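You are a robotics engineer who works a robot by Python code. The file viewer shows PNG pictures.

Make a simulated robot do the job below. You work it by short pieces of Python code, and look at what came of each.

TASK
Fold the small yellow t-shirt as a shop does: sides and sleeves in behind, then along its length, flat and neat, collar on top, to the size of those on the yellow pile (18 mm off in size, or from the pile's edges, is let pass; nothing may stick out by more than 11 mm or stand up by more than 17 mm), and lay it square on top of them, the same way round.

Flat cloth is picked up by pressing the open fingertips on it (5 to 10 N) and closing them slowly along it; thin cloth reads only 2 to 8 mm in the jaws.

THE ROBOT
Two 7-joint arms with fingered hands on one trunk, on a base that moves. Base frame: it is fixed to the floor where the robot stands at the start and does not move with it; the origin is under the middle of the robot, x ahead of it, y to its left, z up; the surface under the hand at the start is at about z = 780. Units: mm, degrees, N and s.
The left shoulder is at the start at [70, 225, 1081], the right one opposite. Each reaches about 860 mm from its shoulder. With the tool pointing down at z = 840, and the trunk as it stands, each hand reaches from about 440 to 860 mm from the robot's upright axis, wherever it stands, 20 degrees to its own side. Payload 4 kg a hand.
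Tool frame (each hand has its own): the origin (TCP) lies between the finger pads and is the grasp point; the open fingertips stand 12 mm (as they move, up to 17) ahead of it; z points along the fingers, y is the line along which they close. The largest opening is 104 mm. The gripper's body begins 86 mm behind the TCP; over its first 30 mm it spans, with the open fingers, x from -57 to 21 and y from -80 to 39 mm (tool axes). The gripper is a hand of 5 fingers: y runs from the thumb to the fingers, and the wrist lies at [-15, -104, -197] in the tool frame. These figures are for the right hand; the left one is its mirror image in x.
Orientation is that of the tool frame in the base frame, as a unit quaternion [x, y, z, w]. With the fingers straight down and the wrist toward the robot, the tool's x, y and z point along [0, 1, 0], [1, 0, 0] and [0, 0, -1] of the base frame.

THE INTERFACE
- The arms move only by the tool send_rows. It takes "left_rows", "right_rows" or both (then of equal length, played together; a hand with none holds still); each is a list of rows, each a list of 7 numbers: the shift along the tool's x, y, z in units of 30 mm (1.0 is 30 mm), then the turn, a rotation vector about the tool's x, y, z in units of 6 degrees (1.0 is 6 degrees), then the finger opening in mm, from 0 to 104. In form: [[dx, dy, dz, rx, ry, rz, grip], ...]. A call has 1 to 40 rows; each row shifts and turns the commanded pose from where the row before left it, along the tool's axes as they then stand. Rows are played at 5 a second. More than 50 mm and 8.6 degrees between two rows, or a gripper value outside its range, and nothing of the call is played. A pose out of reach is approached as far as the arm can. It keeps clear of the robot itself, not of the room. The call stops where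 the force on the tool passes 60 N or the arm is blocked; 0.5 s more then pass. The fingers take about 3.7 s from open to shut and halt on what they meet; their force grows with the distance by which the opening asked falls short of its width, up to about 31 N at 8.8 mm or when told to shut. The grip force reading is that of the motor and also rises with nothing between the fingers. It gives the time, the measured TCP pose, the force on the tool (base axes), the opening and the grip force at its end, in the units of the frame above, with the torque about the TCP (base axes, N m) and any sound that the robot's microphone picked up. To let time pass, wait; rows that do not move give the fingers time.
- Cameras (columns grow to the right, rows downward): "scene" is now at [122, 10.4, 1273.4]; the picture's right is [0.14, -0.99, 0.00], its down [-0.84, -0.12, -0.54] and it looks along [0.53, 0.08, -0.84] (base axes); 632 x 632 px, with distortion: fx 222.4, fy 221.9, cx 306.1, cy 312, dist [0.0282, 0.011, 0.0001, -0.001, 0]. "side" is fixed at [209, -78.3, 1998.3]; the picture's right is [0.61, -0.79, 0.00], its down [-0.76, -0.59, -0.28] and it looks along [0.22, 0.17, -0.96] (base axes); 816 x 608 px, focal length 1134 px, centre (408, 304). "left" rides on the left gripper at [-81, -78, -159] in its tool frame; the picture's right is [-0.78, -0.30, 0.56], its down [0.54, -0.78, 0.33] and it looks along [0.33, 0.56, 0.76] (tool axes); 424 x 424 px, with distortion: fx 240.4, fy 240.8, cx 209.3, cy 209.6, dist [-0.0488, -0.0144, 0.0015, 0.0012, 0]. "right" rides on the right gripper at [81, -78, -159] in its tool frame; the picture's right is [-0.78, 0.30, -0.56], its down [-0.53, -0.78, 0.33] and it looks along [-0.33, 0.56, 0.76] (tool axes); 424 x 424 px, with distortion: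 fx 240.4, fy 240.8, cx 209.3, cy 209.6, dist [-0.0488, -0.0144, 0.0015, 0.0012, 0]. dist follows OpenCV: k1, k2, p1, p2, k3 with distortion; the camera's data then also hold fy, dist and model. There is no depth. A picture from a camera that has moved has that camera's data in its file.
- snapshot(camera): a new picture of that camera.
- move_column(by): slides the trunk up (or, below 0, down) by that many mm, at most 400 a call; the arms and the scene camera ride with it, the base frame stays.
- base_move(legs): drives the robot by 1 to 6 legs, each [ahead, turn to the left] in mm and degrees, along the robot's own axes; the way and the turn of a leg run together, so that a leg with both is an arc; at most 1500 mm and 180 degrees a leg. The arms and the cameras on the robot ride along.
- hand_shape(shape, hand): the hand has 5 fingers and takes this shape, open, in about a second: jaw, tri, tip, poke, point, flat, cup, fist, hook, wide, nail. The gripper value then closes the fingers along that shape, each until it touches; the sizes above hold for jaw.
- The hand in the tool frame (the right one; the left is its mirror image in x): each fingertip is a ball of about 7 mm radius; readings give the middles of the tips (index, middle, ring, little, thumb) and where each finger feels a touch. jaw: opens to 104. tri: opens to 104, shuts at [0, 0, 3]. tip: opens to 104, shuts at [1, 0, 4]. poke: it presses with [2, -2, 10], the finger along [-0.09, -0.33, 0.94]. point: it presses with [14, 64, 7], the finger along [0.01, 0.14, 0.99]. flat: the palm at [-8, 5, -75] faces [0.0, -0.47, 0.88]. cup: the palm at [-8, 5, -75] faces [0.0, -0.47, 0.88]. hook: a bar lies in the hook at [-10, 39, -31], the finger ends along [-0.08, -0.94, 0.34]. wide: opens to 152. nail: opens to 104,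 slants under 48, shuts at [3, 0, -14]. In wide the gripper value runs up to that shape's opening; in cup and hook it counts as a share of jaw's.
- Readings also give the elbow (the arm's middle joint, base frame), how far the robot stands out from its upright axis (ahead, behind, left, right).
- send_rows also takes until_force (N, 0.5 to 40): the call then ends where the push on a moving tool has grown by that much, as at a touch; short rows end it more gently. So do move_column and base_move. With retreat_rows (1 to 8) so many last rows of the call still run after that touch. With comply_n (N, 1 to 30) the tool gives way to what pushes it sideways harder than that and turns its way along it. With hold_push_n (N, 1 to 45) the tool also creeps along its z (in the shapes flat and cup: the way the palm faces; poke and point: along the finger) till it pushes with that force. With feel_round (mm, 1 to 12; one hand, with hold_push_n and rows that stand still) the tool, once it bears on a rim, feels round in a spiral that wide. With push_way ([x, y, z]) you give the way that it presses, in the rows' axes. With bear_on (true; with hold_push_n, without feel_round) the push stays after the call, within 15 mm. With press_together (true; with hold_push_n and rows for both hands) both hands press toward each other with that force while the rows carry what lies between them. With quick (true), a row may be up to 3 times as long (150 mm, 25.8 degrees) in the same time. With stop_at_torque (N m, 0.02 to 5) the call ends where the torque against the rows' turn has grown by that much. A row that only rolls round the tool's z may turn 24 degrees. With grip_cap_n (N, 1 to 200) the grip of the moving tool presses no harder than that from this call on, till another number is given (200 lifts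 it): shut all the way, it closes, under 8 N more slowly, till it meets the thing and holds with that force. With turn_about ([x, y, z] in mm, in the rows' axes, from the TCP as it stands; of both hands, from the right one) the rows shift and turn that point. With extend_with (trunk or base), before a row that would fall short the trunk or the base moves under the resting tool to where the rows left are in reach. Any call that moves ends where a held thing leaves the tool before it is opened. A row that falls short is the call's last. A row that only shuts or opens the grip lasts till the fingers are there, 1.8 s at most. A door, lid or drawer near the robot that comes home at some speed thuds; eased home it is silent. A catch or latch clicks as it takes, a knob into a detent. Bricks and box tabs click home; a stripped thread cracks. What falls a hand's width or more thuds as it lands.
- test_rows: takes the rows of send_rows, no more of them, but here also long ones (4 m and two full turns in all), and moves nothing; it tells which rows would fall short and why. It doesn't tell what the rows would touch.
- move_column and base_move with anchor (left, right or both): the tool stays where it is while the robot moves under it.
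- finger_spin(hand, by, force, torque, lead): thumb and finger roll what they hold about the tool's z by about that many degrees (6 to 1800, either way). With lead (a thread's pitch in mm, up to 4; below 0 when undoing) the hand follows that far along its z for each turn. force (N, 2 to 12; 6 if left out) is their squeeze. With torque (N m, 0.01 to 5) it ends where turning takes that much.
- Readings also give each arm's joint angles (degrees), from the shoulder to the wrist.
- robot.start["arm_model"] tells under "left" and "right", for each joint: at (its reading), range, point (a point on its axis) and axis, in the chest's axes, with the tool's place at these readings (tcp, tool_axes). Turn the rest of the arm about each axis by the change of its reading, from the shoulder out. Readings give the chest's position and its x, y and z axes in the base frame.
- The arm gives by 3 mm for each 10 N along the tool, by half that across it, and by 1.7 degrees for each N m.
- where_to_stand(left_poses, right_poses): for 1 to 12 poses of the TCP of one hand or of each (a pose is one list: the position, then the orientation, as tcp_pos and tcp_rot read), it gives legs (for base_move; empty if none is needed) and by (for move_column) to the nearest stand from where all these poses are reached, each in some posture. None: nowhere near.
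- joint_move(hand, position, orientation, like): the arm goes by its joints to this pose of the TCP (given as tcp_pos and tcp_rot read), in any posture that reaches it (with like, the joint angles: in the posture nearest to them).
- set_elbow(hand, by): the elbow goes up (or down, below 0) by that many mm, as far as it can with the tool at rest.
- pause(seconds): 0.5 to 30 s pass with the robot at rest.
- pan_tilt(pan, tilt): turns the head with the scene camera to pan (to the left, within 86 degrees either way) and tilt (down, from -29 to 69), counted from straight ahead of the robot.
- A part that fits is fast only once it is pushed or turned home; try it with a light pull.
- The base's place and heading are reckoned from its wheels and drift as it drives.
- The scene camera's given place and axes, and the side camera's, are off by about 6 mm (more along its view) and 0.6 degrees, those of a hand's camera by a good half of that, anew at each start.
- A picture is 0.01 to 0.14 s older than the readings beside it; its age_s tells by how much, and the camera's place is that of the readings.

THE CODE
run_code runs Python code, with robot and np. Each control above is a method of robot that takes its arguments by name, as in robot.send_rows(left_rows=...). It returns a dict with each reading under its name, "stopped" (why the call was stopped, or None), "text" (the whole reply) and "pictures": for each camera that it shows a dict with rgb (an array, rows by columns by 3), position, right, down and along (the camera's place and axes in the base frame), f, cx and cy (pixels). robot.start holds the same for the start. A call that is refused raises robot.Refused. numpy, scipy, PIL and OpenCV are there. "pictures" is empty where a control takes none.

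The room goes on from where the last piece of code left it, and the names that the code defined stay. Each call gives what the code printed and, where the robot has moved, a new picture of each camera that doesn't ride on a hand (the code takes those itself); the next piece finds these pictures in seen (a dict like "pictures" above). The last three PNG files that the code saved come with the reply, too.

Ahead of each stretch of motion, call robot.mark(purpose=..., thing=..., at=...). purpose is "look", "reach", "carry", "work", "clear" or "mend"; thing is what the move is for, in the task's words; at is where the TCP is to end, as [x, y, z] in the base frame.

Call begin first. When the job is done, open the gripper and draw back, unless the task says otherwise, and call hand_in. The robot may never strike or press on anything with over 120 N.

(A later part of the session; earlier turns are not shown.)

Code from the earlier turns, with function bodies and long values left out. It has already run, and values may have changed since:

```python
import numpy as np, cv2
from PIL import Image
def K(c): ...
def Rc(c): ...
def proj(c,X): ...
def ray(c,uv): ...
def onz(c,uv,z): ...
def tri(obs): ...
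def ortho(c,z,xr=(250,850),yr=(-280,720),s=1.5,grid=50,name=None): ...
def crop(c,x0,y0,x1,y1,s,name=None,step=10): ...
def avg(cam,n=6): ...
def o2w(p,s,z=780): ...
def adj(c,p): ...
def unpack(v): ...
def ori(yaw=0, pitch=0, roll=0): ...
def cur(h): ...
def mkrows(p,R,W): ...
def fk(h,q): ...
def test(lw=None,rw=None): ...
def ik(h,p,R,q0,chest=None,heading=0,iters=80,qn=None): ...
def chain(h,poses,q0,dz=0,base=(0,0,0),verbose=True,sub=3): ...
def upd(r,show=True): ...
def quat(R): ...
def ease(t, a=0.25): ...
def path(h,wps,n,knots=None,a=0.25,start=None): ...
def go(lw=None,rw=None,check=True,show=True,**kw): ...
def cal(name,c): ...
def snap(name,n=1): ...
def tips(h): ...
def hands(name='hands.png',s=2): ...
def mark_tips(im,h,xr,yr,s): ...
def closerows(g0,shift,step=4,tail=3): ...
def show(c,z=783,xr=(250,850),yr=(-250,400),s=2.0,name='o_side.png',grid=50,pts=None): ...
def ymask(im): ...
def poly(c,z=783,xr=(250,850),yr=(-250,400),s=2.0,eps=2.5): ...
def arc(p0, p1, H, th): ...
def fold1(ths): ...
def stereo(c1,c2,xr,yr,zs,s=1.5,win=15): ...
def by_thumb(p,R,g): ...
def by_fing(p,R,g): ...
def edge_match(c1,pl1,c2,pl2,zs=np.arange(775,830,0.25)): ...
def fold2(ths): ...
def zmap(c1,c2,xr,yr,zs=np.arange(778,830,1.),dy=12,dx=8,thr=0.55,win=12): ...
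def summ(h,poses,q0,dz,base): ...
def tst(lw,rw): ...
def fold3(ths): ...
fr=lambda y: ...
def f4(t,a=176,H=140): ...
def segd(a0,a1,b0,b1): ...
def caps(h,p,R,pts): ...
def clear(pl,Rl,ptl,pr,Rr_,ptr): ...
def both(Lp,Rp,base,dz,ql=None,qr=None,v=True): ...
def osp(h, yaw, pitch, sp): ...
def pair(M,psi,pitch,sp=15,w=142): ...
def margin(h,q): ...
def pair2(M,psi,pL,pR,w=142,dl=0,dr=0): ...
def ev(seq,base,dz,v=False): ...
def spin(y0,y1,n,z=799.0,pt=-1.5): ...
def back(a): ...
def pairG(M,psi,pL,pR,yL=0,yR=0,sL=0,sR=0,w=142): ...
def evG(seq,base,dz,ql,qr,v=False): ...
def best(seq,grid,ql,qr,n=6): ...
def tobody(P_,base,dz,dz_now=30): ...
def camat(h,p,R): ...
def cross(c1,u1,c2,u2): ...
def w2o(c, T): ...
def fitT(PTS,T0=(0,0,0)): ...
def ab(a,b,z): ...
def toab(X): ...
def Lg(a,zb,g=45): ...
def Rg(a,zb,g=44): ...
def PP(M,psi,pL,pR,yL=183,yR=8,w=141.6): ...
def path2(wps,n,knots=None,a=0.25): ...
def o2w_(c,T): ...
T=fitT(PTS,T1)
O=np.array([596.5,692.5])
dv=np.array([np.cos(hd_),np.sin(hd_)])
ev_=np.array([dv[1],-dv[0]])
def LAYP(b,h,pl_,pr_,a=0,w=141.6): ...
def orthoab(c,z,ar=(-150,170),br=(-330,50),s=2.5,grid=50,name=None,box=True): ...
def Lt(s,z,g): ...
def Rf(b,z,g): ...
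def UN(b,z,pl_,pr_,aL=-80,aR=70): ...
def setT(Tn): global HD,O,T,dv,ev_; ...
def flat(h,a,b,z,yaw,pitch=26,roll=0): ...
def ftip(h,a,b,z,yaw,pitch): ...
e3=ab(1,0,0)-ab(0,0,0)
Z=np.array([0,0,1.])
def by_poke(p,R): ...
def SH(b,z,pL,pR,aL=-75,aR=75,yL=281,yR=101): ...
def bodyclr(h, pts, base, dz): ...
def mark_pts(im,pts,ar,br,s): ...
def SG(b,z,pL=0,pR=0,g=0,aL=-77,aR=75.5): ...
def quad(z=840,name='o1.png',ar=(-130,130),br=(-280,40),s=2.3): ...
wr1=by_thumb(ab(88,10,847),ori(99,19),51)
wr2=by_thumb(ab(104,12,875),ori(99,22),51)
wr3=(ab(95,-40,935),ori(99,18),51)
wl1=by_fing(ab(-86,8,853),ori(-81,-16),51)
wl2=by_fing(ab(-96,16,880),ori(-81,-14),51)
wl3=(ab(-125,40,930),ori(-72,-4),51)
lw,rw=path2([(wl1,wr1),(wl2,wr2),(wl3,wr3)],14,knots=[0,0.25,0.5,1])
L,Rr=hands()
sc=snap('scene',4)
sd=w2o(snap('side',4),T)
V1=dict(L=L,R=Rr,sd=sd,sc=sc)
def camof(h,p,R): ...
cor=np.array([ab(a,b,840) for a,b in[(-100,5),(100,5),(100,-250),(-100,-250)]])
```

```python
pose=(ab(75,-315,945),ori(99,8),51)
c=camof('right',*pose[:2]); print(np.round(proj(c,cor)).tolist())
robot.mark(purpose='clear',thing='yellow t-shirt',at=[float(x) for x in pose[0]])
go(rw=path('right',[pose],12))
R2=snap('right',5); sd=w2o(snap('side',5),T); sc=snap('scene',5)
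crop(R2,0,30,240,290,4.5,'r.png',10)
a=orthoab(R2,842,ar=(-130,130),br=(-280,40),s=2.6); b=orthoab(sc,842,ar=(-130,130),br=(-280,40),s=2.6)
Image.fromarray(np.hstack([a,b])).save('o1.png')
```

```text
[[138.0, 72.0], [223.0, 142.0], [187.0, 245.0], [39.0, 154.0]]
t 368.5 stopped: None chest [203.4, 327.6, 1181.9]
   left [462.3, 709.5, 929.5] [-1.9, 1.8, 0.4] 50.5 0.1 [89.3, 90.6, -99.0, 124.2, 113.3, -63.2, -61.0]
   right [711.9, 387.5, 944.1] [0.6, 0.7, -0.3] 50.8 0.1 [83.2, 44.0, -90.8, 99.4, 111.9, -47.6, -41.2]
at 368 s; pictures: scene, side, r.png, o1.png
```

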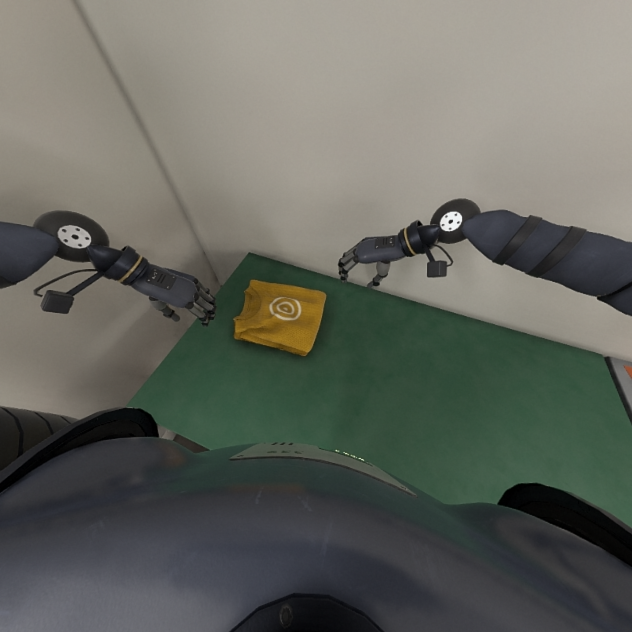

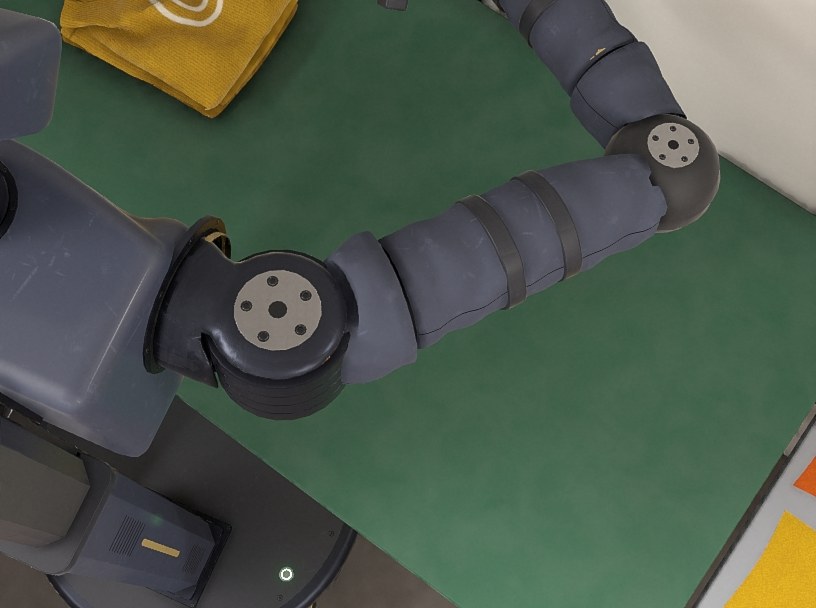

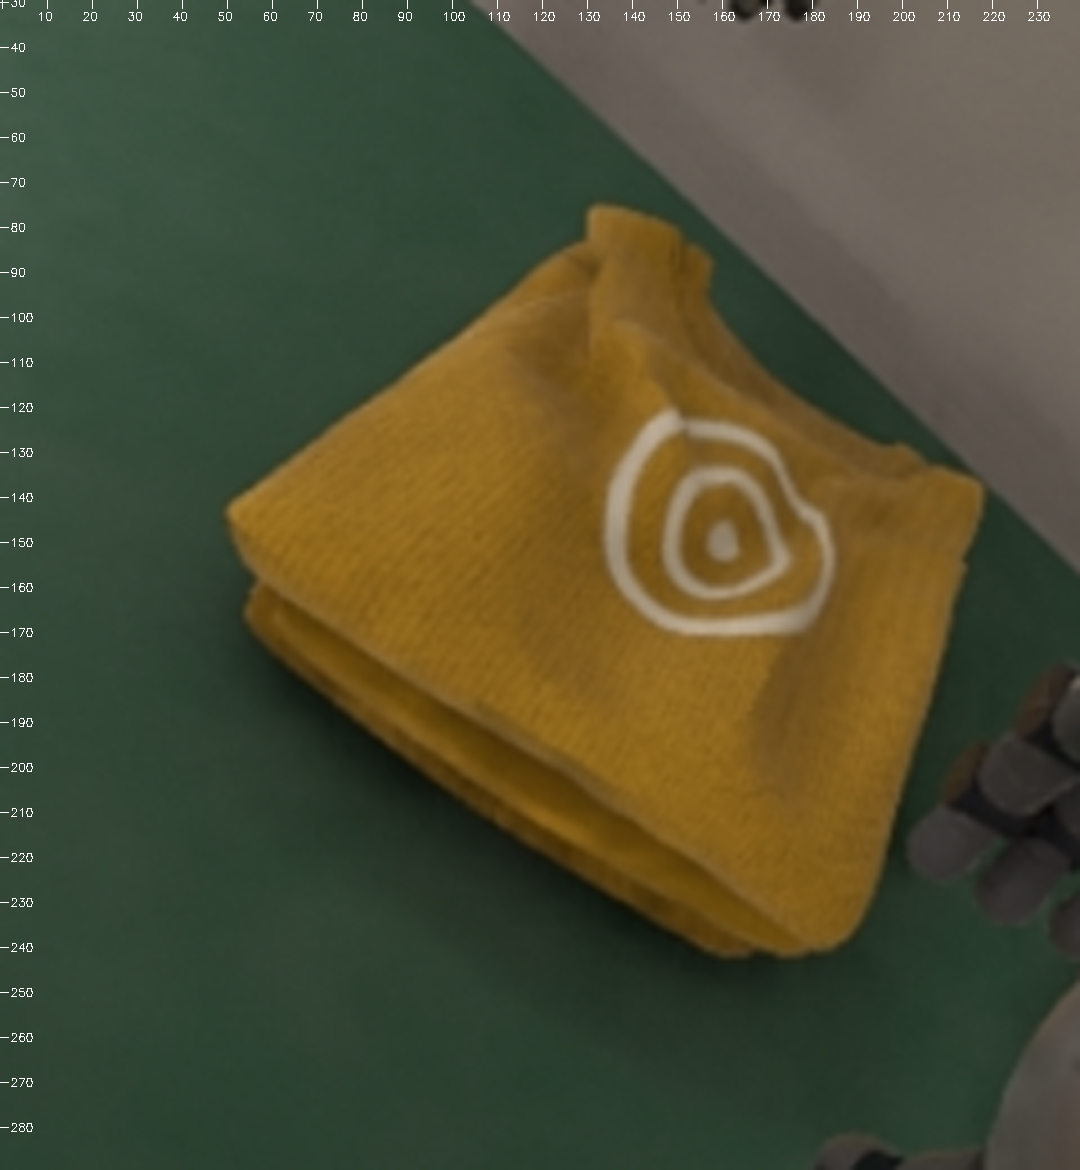

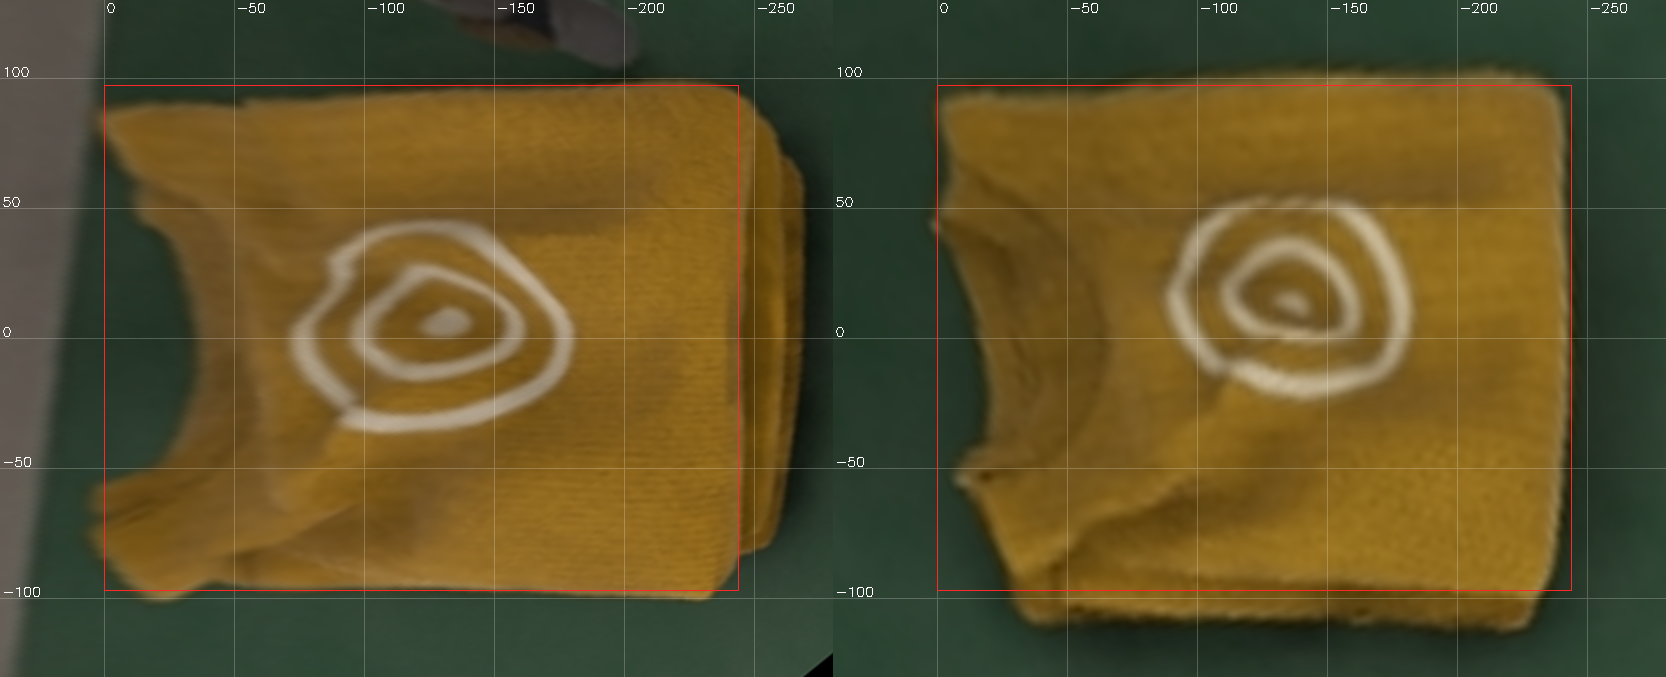

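```python
from scipy.ndimage import gaussian_filter as gf
import matplotlib
def sweep(cams,ar=(-115,115),br=(-260,15),zs=np.arange(818,876,1.5),s=1.0,sig=5,hp=7,lo=0.8,pairs=None):
    A_=np.arange(ar[1],ar[0],-1/s); B_=np.arange(br[1],br[0],-1/s); Bg,Ag=np.meshgrid(B_,A_)
    XY=O+Ag[...,None]*ev_+Bg[...,None]*dv
    G=[np.log(c['rgb'][...,1].astype(np.float32)+c['rgb'][...,0]+10) for c in cams]
    M=[((c['rgb'][...,0].astype(int)>c['rgb'][...,2].astype(int)+25)&(c['rgb'][...,0]>c['rgb'][...,1])).astype(np.float32) for c in cams]
    out=[]
    for z in zs:
        I=[];W=[]
        for c,g,m in zip(cams,G,M):
            uv=proj(c,np.concatenate([XY,np.full(Ag.shape+(1,),float(z))],-1)).astype(np.float32)
            im=cv2.remap(g,uv[...,0],uv[...,1],cv2.INTER_CUBIC); w=cv2.remap(m,uv[...,0],uv[...,1],cv2.INTER_LINEAR); w=cv2.erode((w>0.9).astype(np.float32),np.ones((3,3)))
            h=(gf(im*w,lo*s)/(gf(w,lo*s)+1e-4)-gf(im*w,hp*s)/(gf(w,hp*s)+1e-4))*w
            I.append(h);W.append(w)
        tot=0;wt=0
        for i in range(len(cams)):
            for j in range(i+1,len(cams)):
                if pairs and (i,j) not in pairs: continue
                w=W[i]*W[j]; ww=gf(w,sig*s)
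                n=gf(I[i]*I[j]*w,sig*s)/np.sqrt(gf(I[i]**2*w,sig*s)*gf(I[j]**2*w,sig*s)+1e-9)
                tot=tot+n*ww; wt=wt+ww
        out.append(tot/(wt+0.3))
    return np.array(out),zs,A_,B_
def hshow(C,zs,A_,B_,name='h.png',sm=3,thr=0.25):
    Cs=np.array([gf(c,sm) for c in C]); Cs=gf(Cs,(1,0,0)); k=Cs.argmax(0); H=zs[k]; q=Cs.max(0)
    im=cv2.applyColorMap(np.clip((H-820)/50*255,0,255).astype(np.uint8),cv2.COLORMAP_JET)[...,::-1].copy(); im[q<thr]//=4
    f=4; im=cv2.resize(im,None,fx=f,fy=f,interpolation=cv2.INTER_NEAREST)
    for i in range(8,len(A_),16):
        for j in range(8,len(B_),16):
            if q[i,j]>thr: cv2.putText(im,str(int(H[i,j]-800)),(j*f-10,i*f+5),0,0.5,(0,0,0),2)
    for a in range(-100,101,50): cv2.putText(im,str(a),(0,int((A_[0]-a)*f)),0,0.5,(255,255,255),1)
    for b in range(-250,1,50): cv2.putText(im,str(b),(int((B_[0]-b)*f),14),0,0.5,(255,255,255),1)
    Image.fromarray(im).save(name); return H,q
C=sweep([V1['R'],R2,sd,V1['L']])
H,q=hshow(*C)
```

```text
Traceback (most recent call last):
  File "code180", line 2, in <module>
    import matplotlib
ModuleNotFoundError: No module named 'matplotlib'
at 368 s; pictures: none, as the robot has not moved
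```

```python
from scipy.ndimage import gaussian_filter as gf
def sweep(cams,ar=(-115,115),br=(-260,15),zs=np.arange(818,876,1.5),s=1.0,sig=5,hp=7,lo=0.8,pairs=None):
    A_=np.arange(ar[1],ar[0],-1/s); B_=np.arange(br[1],br[0],-1/s); Bg,Ag=np.meshgrid(B_,A_)
    XY=O+Ag[...,None]*ev_+Bg[...,None]*dv
    G=[np.log(c['rgb'][...,1].astype(np.float32)+c['rgb'][...,0]+10) for c in cams]
    M=[((c['rgb'][...,0].astype(int)>c['rgb'][...,2].astype(int)+22)&(c['rgb'][...,0]>c['rgb'][...,1])).astype(np.float32) for c in cams]
    out=[]
    for z in zs:
        I=[];W=[]
        for c,g,m in zip(cams,G,M):
            uv=proj(c,np.concatenate([XY,np.full(Ag.shape+(1,),float(z))],-1)).astype(np.float32)
            im=cv2.remap(g,uv[...,0],uv[...,1],cv2.INTER_CUBIC); w=cv2.remap(m,uv[...,0],uv[...,1],cv2.INTER_LINEAR); w=cv2.erode((w>0.9).astype(np.float32),np.ones((3,3)))
            h=(gf(im*w,lo*s)/(gf(w,lo*s)+1e-4)-gf(im*w,hp*s)/(gf(w,hp*s)+1e-4))*w
            I.append(h);W.append(w)
        tot=0;wt=0
        for i in range(len(cams)):
            for j in range(i+1,len(cams)):
                if pairs and (i,j) not in pairs: continue
                w=W[i]*W[j]; ww=gf(w,sig*s)
                n=gf(I[i]*I[j]*w,sig*s)/np.sqrt(gf(I[i]**2*w,sig*s)*gf(I[j]**2*w,sig*s)+1e-9)
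                tot=tot+n*ww; wt=wt+ww
        out.append(tot/(wt+0.3))
    return np.array(out),zs,A_,B_
def hshow(C,zs,A_,B_,name='h.png',sm=3,thr=0.25):
    Cs=np.array([gf(c,sm) for c in C]); Cs=gf(Cs,(1,0,0)); k=Cs.argmax(0); H=zs[k]; q=Cs.max(0)
    im=cv2.applyColorMap(np.clip((H-820)/50*255,0,255).astype(np.uint8),cv2.COLORMAP_JET)[...,::-1].copy(); im[q<thr]//=4
    f=4; im=cv2.resize(im,None,fx=f,fy=f,interpolation=cv2.INTER_NEAREST)
    for i in range(8,len(A_),16):
        for j in range(8,len(B_),16):
            if q[i,j]>thr: cv2.putText(im,str(int(H[i,j]-800)),(j*f-10,i*f+5),0,0.5,(0,0,0),2)
    for a in range(-100,101,50): cv2.putText(im,str(a),(0,int((A_[0]-a)*f)),0,0.5,(255,255,255),1)
    for b in range(-250,1,50): cv2.putText(im,str(b),(int((B_[0]-b)*f),14),0,0.5,(255,255,255),1)
    Image.fromarray(im).save(name); return H,q
C=sweep([V1['R'],R2,sd,V1['L']])
H,q=hshow(*C)
```

```text
at 368 s; pictures: h.png
```

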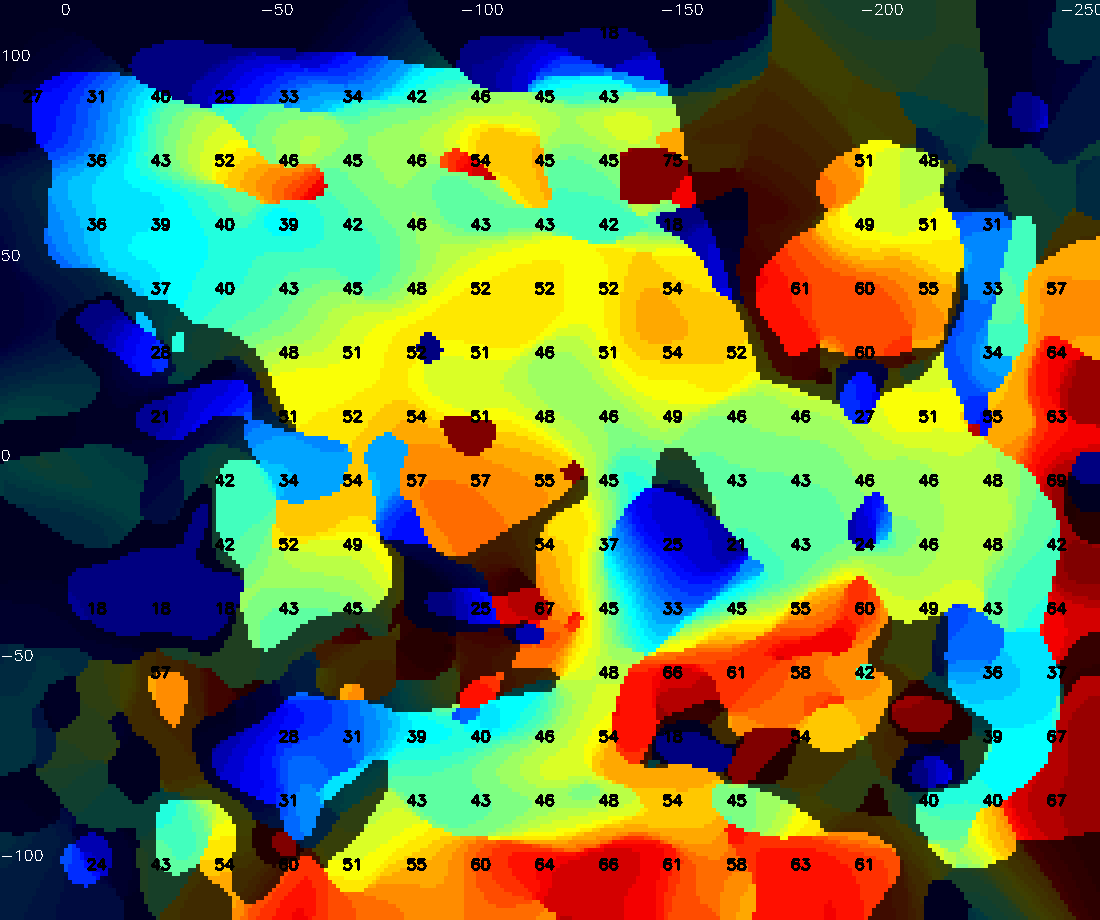

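```python
RD=ori(-81,-14)
w0=by_fing(ab(-74,-38,872),RD,40); w1=by_fing(ab(-75,-37,846),RD,40)
robot.mark(purpose='reach',thing='near shoulder of the yellow t-shirt',at=[float(x) for x in w1[0]])
go(lw=path('left',[w0,w1],11))
L=snap('left',3); R3=snap('right',4); sd=w2o(snap('side',4),T)
print([np.round(toab(t)) for t in tips('left')])
a=crop(R3,60,30,230,200,4.5,None,10); b=crop(L,100,130,290,300,4.5,None,10)
Image.fromarray(np.hstack([a,b])).save('r.png')
crop(sd,40,0,320,140,5,'s.png',10)
```

```text
t 371.0 stopped: None chest [203.5, 327.4, 1184.7]
   left [518.6, 665.1, 856.0] [-1.6, 0.6, 2.1] 40.0 0.0 [84.1, 68.1, -104.7, 117.9, 96.9, -57.8, -50.9]
   right [712.0, 387.4, 944.0] [0.2, 0.5, -0.4] 50.8 0.1 [82.9, 43.9, -90.9, 99.3, 111.8, -47.3, -41.4]
[array([[-82., -37., 846.]]), array([[-65., -37., 846.]]), array([[-49., -38., 848.]]), array([[-33., -43., 860.]]), array([[-77.,  16., 860.]])]
at 371 s; pictures: scene, side, r.png, s.png
```

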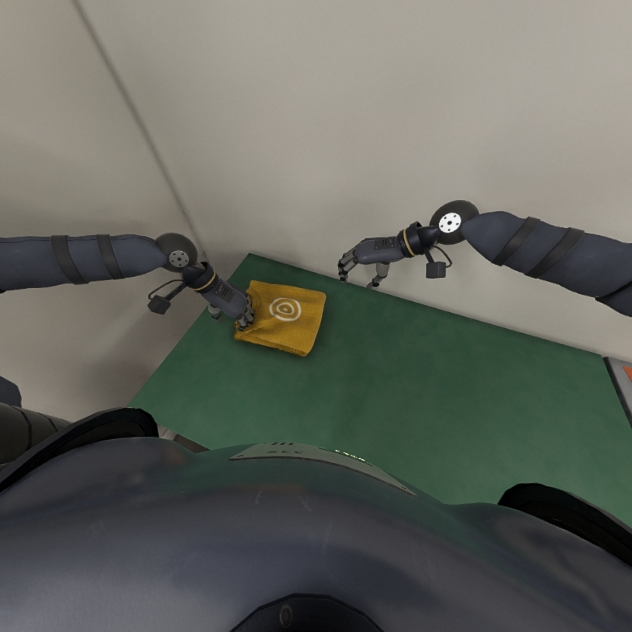

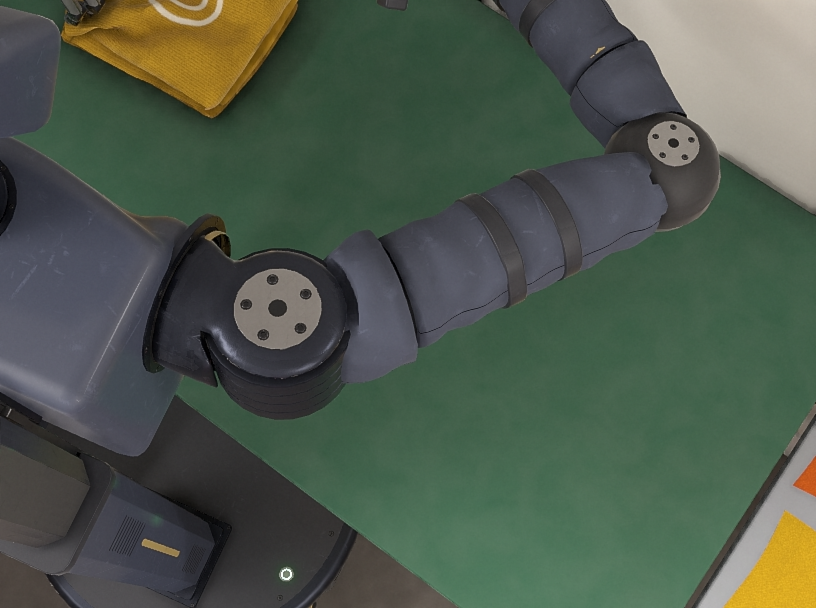

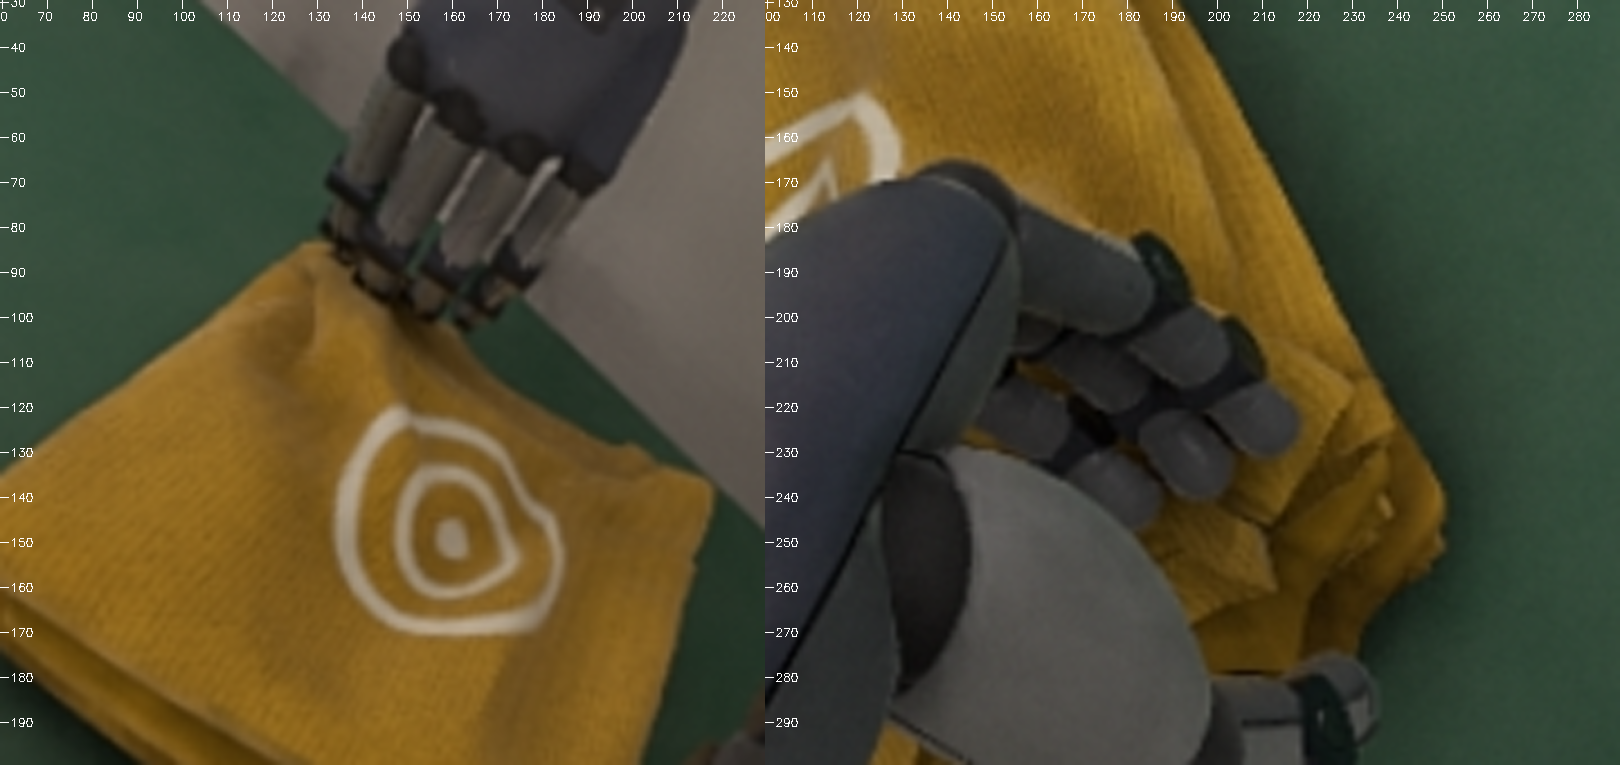

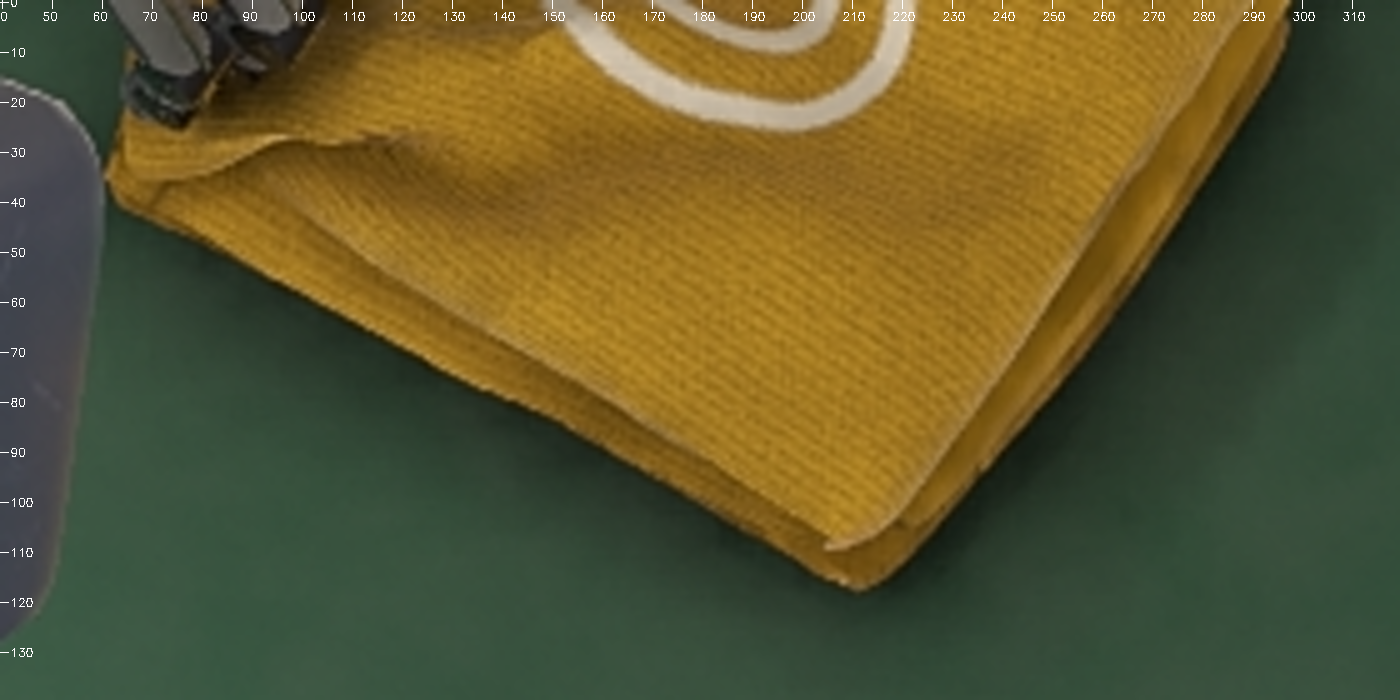

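```python
w1=by_fing(ab(-75,-35,842.5),RD,40); w2=by_fing(ab(-76,-18,841.5),RD,40)
robot.mark(purpose='work',thing='near shoulder of the yellow t-shirt',at=[float(x) for x in w2[0]])
go(lw=path('left',[w1,w2],7))
def look3():
    global L,R3,sd
    L=snap('left',3); R3=snap('right',4); sd=w2o(snap('side',4),T)
    print([np.round(toab(t)) for t in tips('left')])
    a=crop(R3,40,30,230,200,4.5,None,10); b=crop(L,100,130,290,300,4.5,None,10)
    Image.fromarray(np.hstack([a,b])).save('r.png')
    crop(sd,40,0,320,140,5,'s.png',10)
look3()
```

```text
t 372.8 stopped: None chest [203.5, 327.4, 1184.7]
   left [516.5, 684.3, 852.0] [-0.6, -0.8, 1.9] 40.0 0.0 [85.5, 70.5, -107.0, 116.5, 98.7, -56.8, -55.7]
   right [712.0, 387.4, 944.0] [0.2, 0.4, -0.1] 50.8 0.0 [82.9, 43.9, -90.9, 99.3, 111.8, -47.4, -41.4]
[array([[-81., -18., 842.]]), array([[-64., -18., 842.]]), array([[-49., -19., 845.]]), array([[-32., -23., 857.]]), array([[-76.,  35., 856.]])]
at 373 s; pictures: scene, side, r.png, s.png
```

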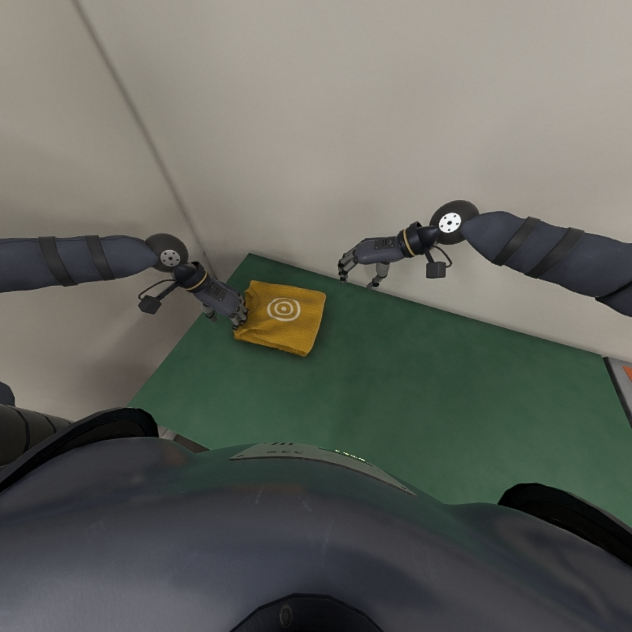

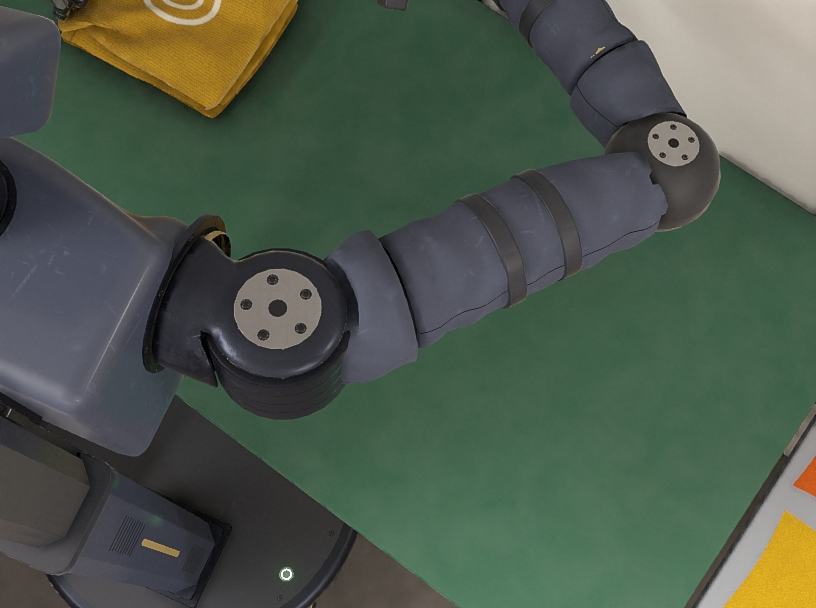

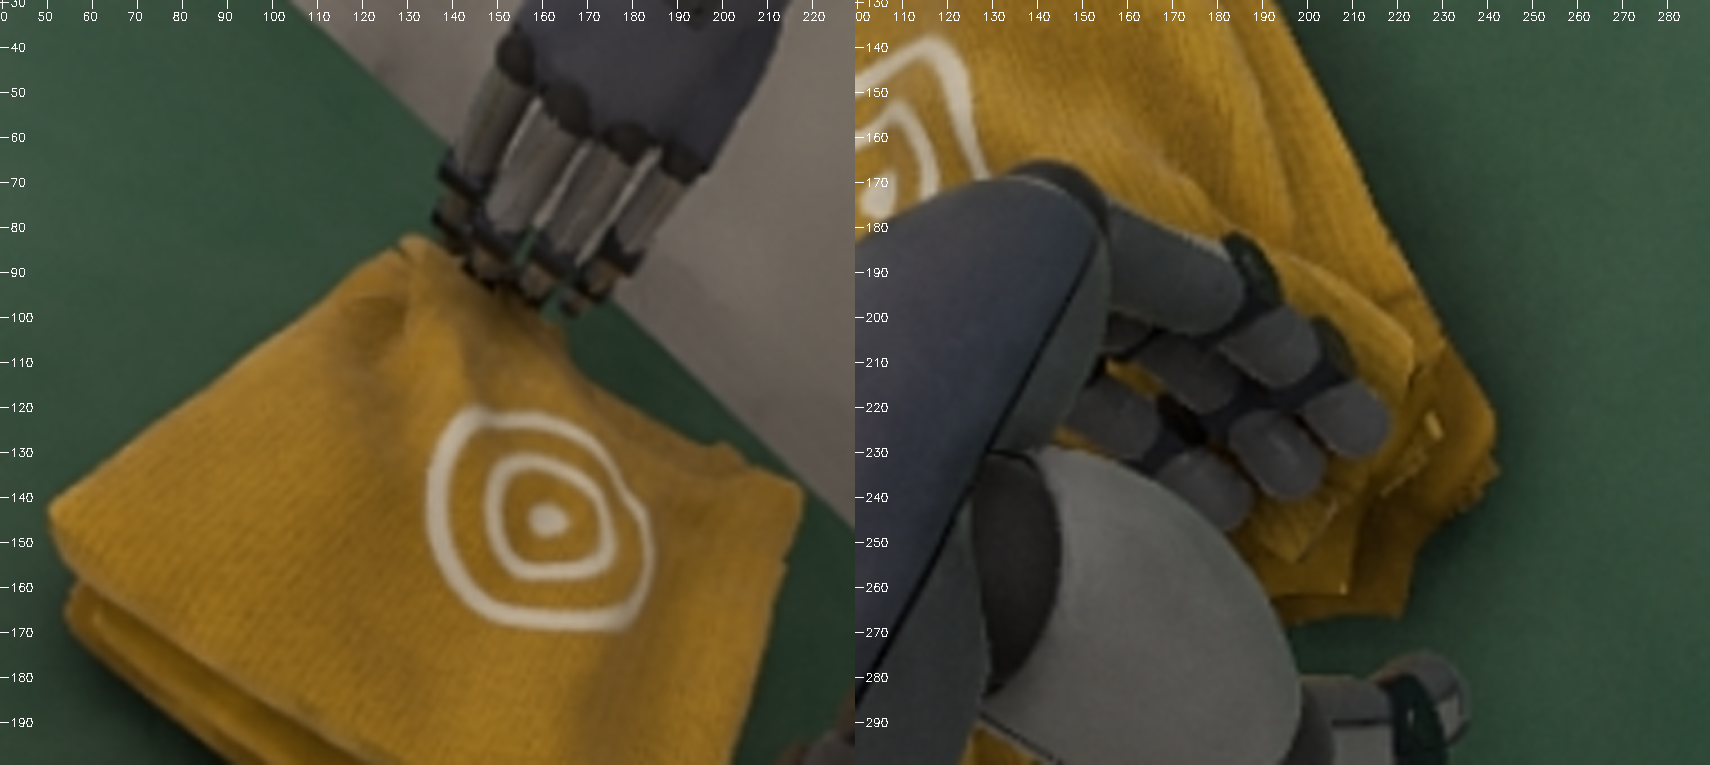

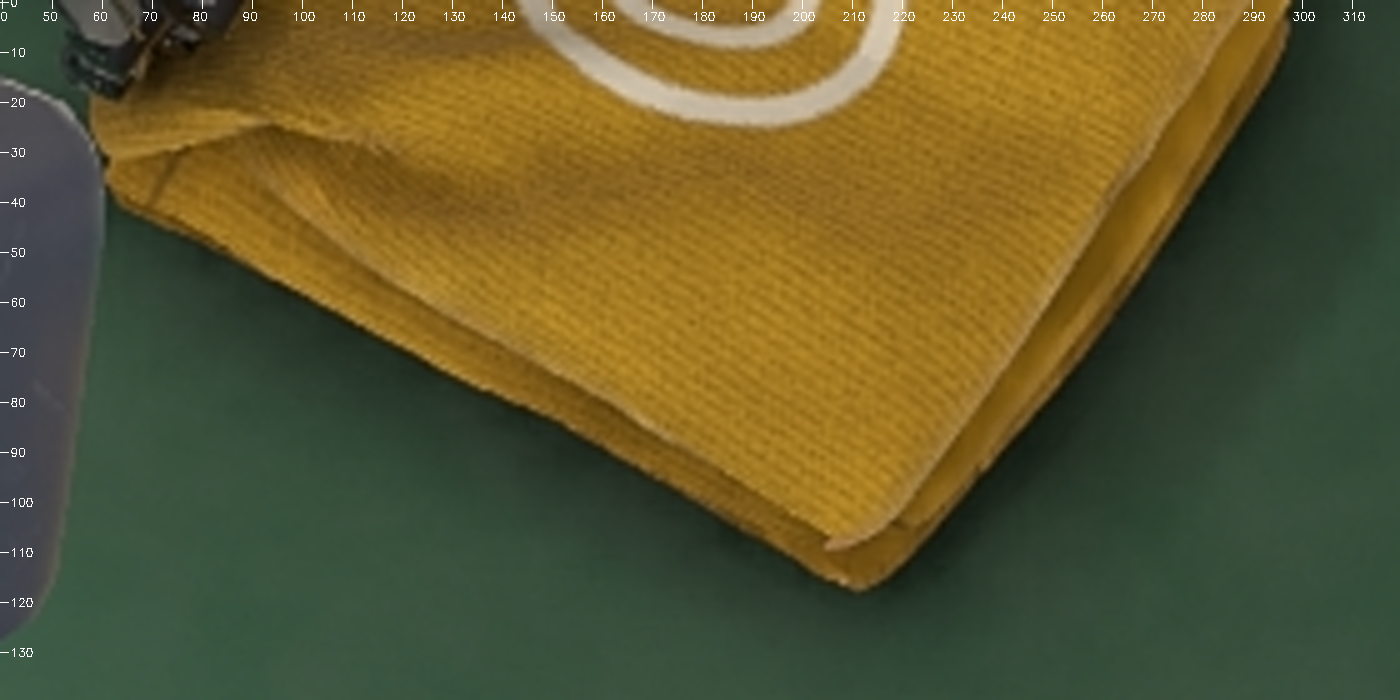

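```python
RE=ori(-81,-14,10)
def by_idx(p,R,g): return (np.array(p,float)-R@np.array([-6,g/2+7,4.3]),R,g)
p,R=cur('left')
w0=(p+22*Z,RD,40); w1=by_idx(ab(-79,-98,868),RE,40); w2=by_idx(ab(-79,-103,843.5),RE,40)
robot.mark(purpose='reach',thing='near edge of the yellow t-shirt',at=[float(x) for x in w2[0]])
go(lw=path('left',[w0,w1,w2],12))
look3()
w3=by_idx(ab(-95,-104,841.5),RE,40)
robot.mark(purpose='work',thing='near edge of the yellow t-shirt',at=[float(x) for x in w3[0]])
go(lw=path('left',[w3],6))
look3()
```

```text
t 375.5 stopped: None chest [203.4, 327.4, 1184.9]
   left [530.5, 599.7, 854.6] [-0.1, 2.4, 3.0] 40.0 0.0 [84.2, 62.0, -107.3, 127.4, 77.7, -50.1, -33.0]
   right [711.9, 387.4, 944.1] [0.0, 0.1, -0.3] 50.8 0.0 [82.9, 43.9, -90.9, 99.3, 111.7, -47.3, -41.4]
[array([[ -79., -104.,  843.]]), array([[ -63., -104.,  846.]]), array([[ -48., -106.,  852.]]), array([[ -33., -111.,  866.]]), array([[-74., -50., 859.]])]
t 377.2 stopped: None chest [203.6, 327.5, 1184.9]
   left [515.1, 596.1, 853.0] [1.6, 1.4, 3.9] 40.0 0.0 [83.2, 63.8, -107.6, 130.3, 75.2, -49.6, -31.3]
   right [712.1, 387.5, 944.0] [0.1, 0.2, -0.2] 50.8 0.1 [82.9, 43.9, -90.9, 99.3, 111.7, -47.3, -41.4]
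[array([[ -95., -105.,  842.]]), array([[ -78., -105.,  845.]]), array([[ -63., -107.,  850.]]), array([[ -49., -112.,  865.]]), array([[-90., -52., 857.]])]
at 377 s; pictures: scene, side, r.png, s.png
```

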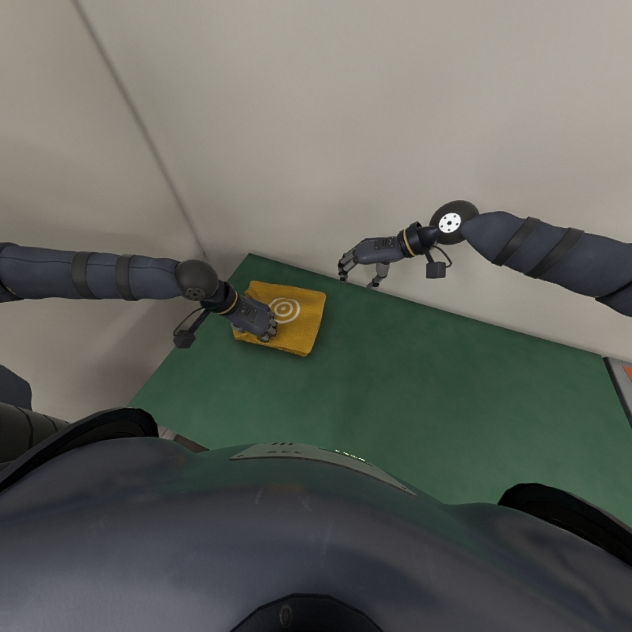

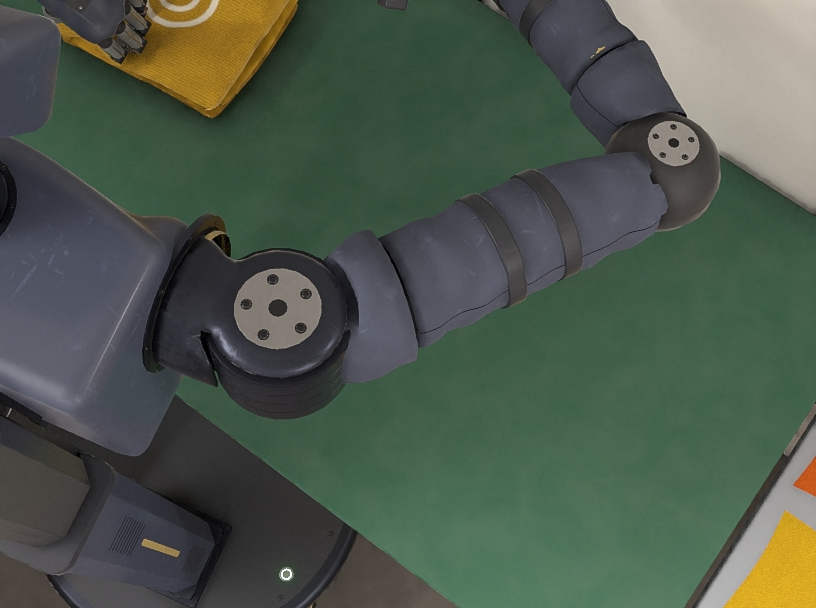

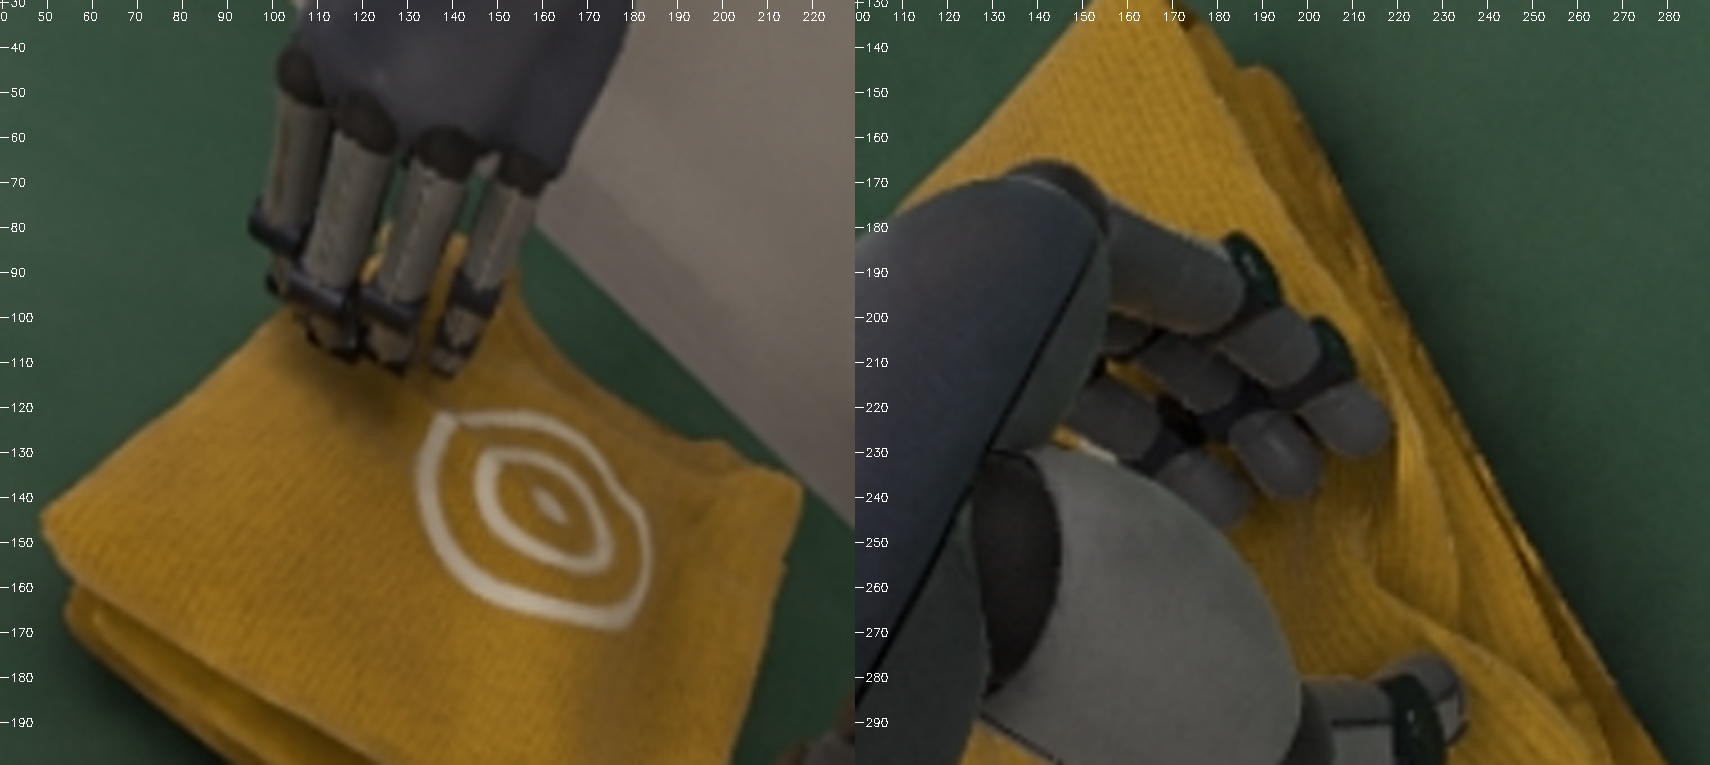

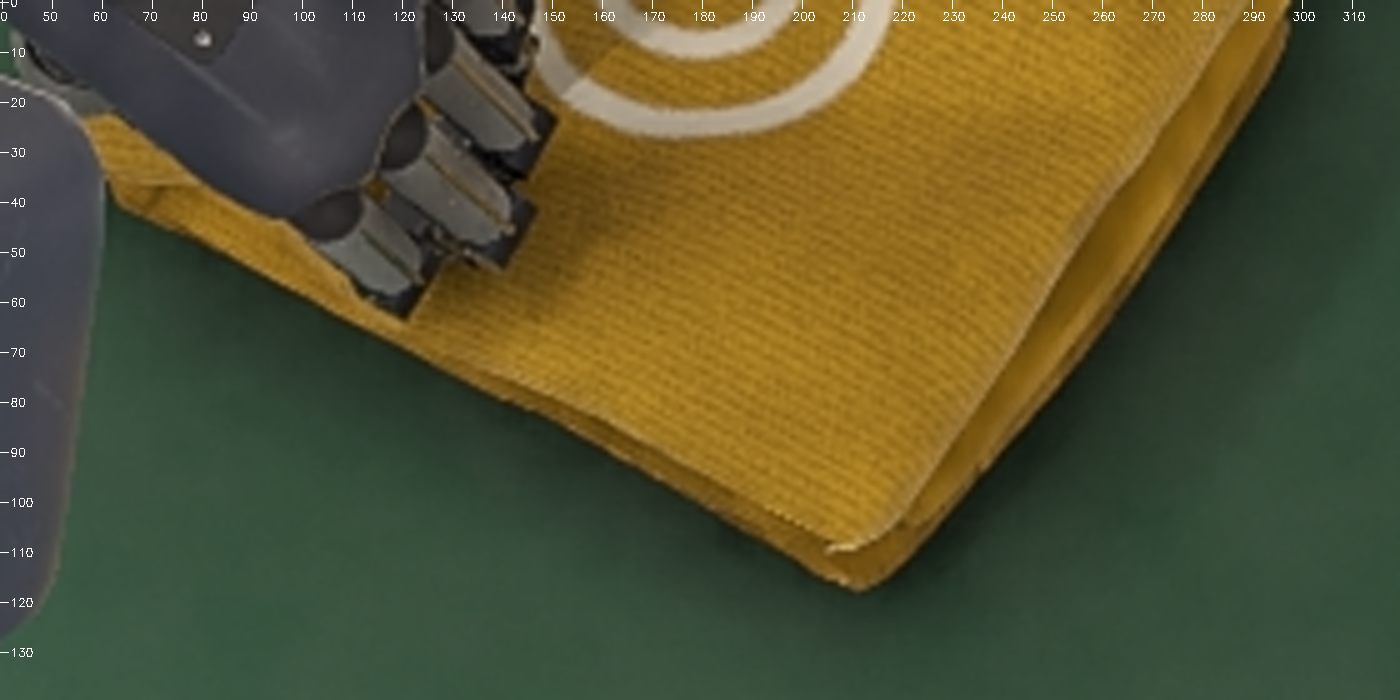

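```python
Rr=R3
for pose in[(ab(-60,80,905),ori(-81,0)),(ab(-70,70,905),ori(-65,0)),(ab(-110,60,905),ori(-50,0)),(ab(-150,20,905),ori(-35,0))]:
    c=camof('left',*pose); print(np.round(toab(c['position'])),np.round(proj(c,cor)).tolist())
```

```text
[[-141.  158. 1064.]] [[253.0, 189.0], [134.0, 268.0], [120.0, 152.0], [195.0, 82.0]]
[[-169.  122. 1064.]] [[266.0, 200.0], [138.0, 243.0], [147.0, 117.0], [237.0, 57.0]]
[[-219.   85. 1064.]] [[246.0, 215.0], [132.0, 220.0], [165.0, 93.0], [263.0, 49.0]]
[[-262.   16. 1064.]] [[216.0, 239.0], [125.0, 206.0], [182.0, 79.0], [284.0, 58.0]]
at 377 s; pictures: none, as the robot has not moved
```

```python
for pose in[(ab(-130,90,900),ori(-45,-10)),(ab(-130,80,880),ori(-40,-5)),(ab(-110,100,890),ori(-45,-5)),(ab(-120,70,880),ori(-35,-10))]:
    c=camof('left',*pose); print(np.round(toab(c['position'])),np.round(proj(c,cor)).tolist())
p,R=cur('left')
pose=(ab(-130,80,885),ori(-40,-8),40)
lw=path('left',[(p+22*Z-2*e3,R,40),(ab(-112,-20,905),ori(-66,-10,3),40),pose],13)
tst(lw,None)
```

```text
[[-224.   82. 1070.]] [[227.0, 175.0], [113.0, 178.0], [145.0, 39.0], [253.0, -5.0]]
[[-233.   75. 1046.]] [[228.0, 181.0], [117.0, 173.0], [165.0, 37.0], [276.0, -4.0]]
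[[-213.  104. 1056.]] [[246.0, 169.0], [127.0, 175.0], [165.0, 43.0], [273.0, -4.0]]
[[-211.   46. 1050.]] [[236.0, 186.0], [115.0, 162.0], [170.0, 9.0], [298.0, -24.0]]
every row is in reach
at 377 s; pictures: scene, side
```

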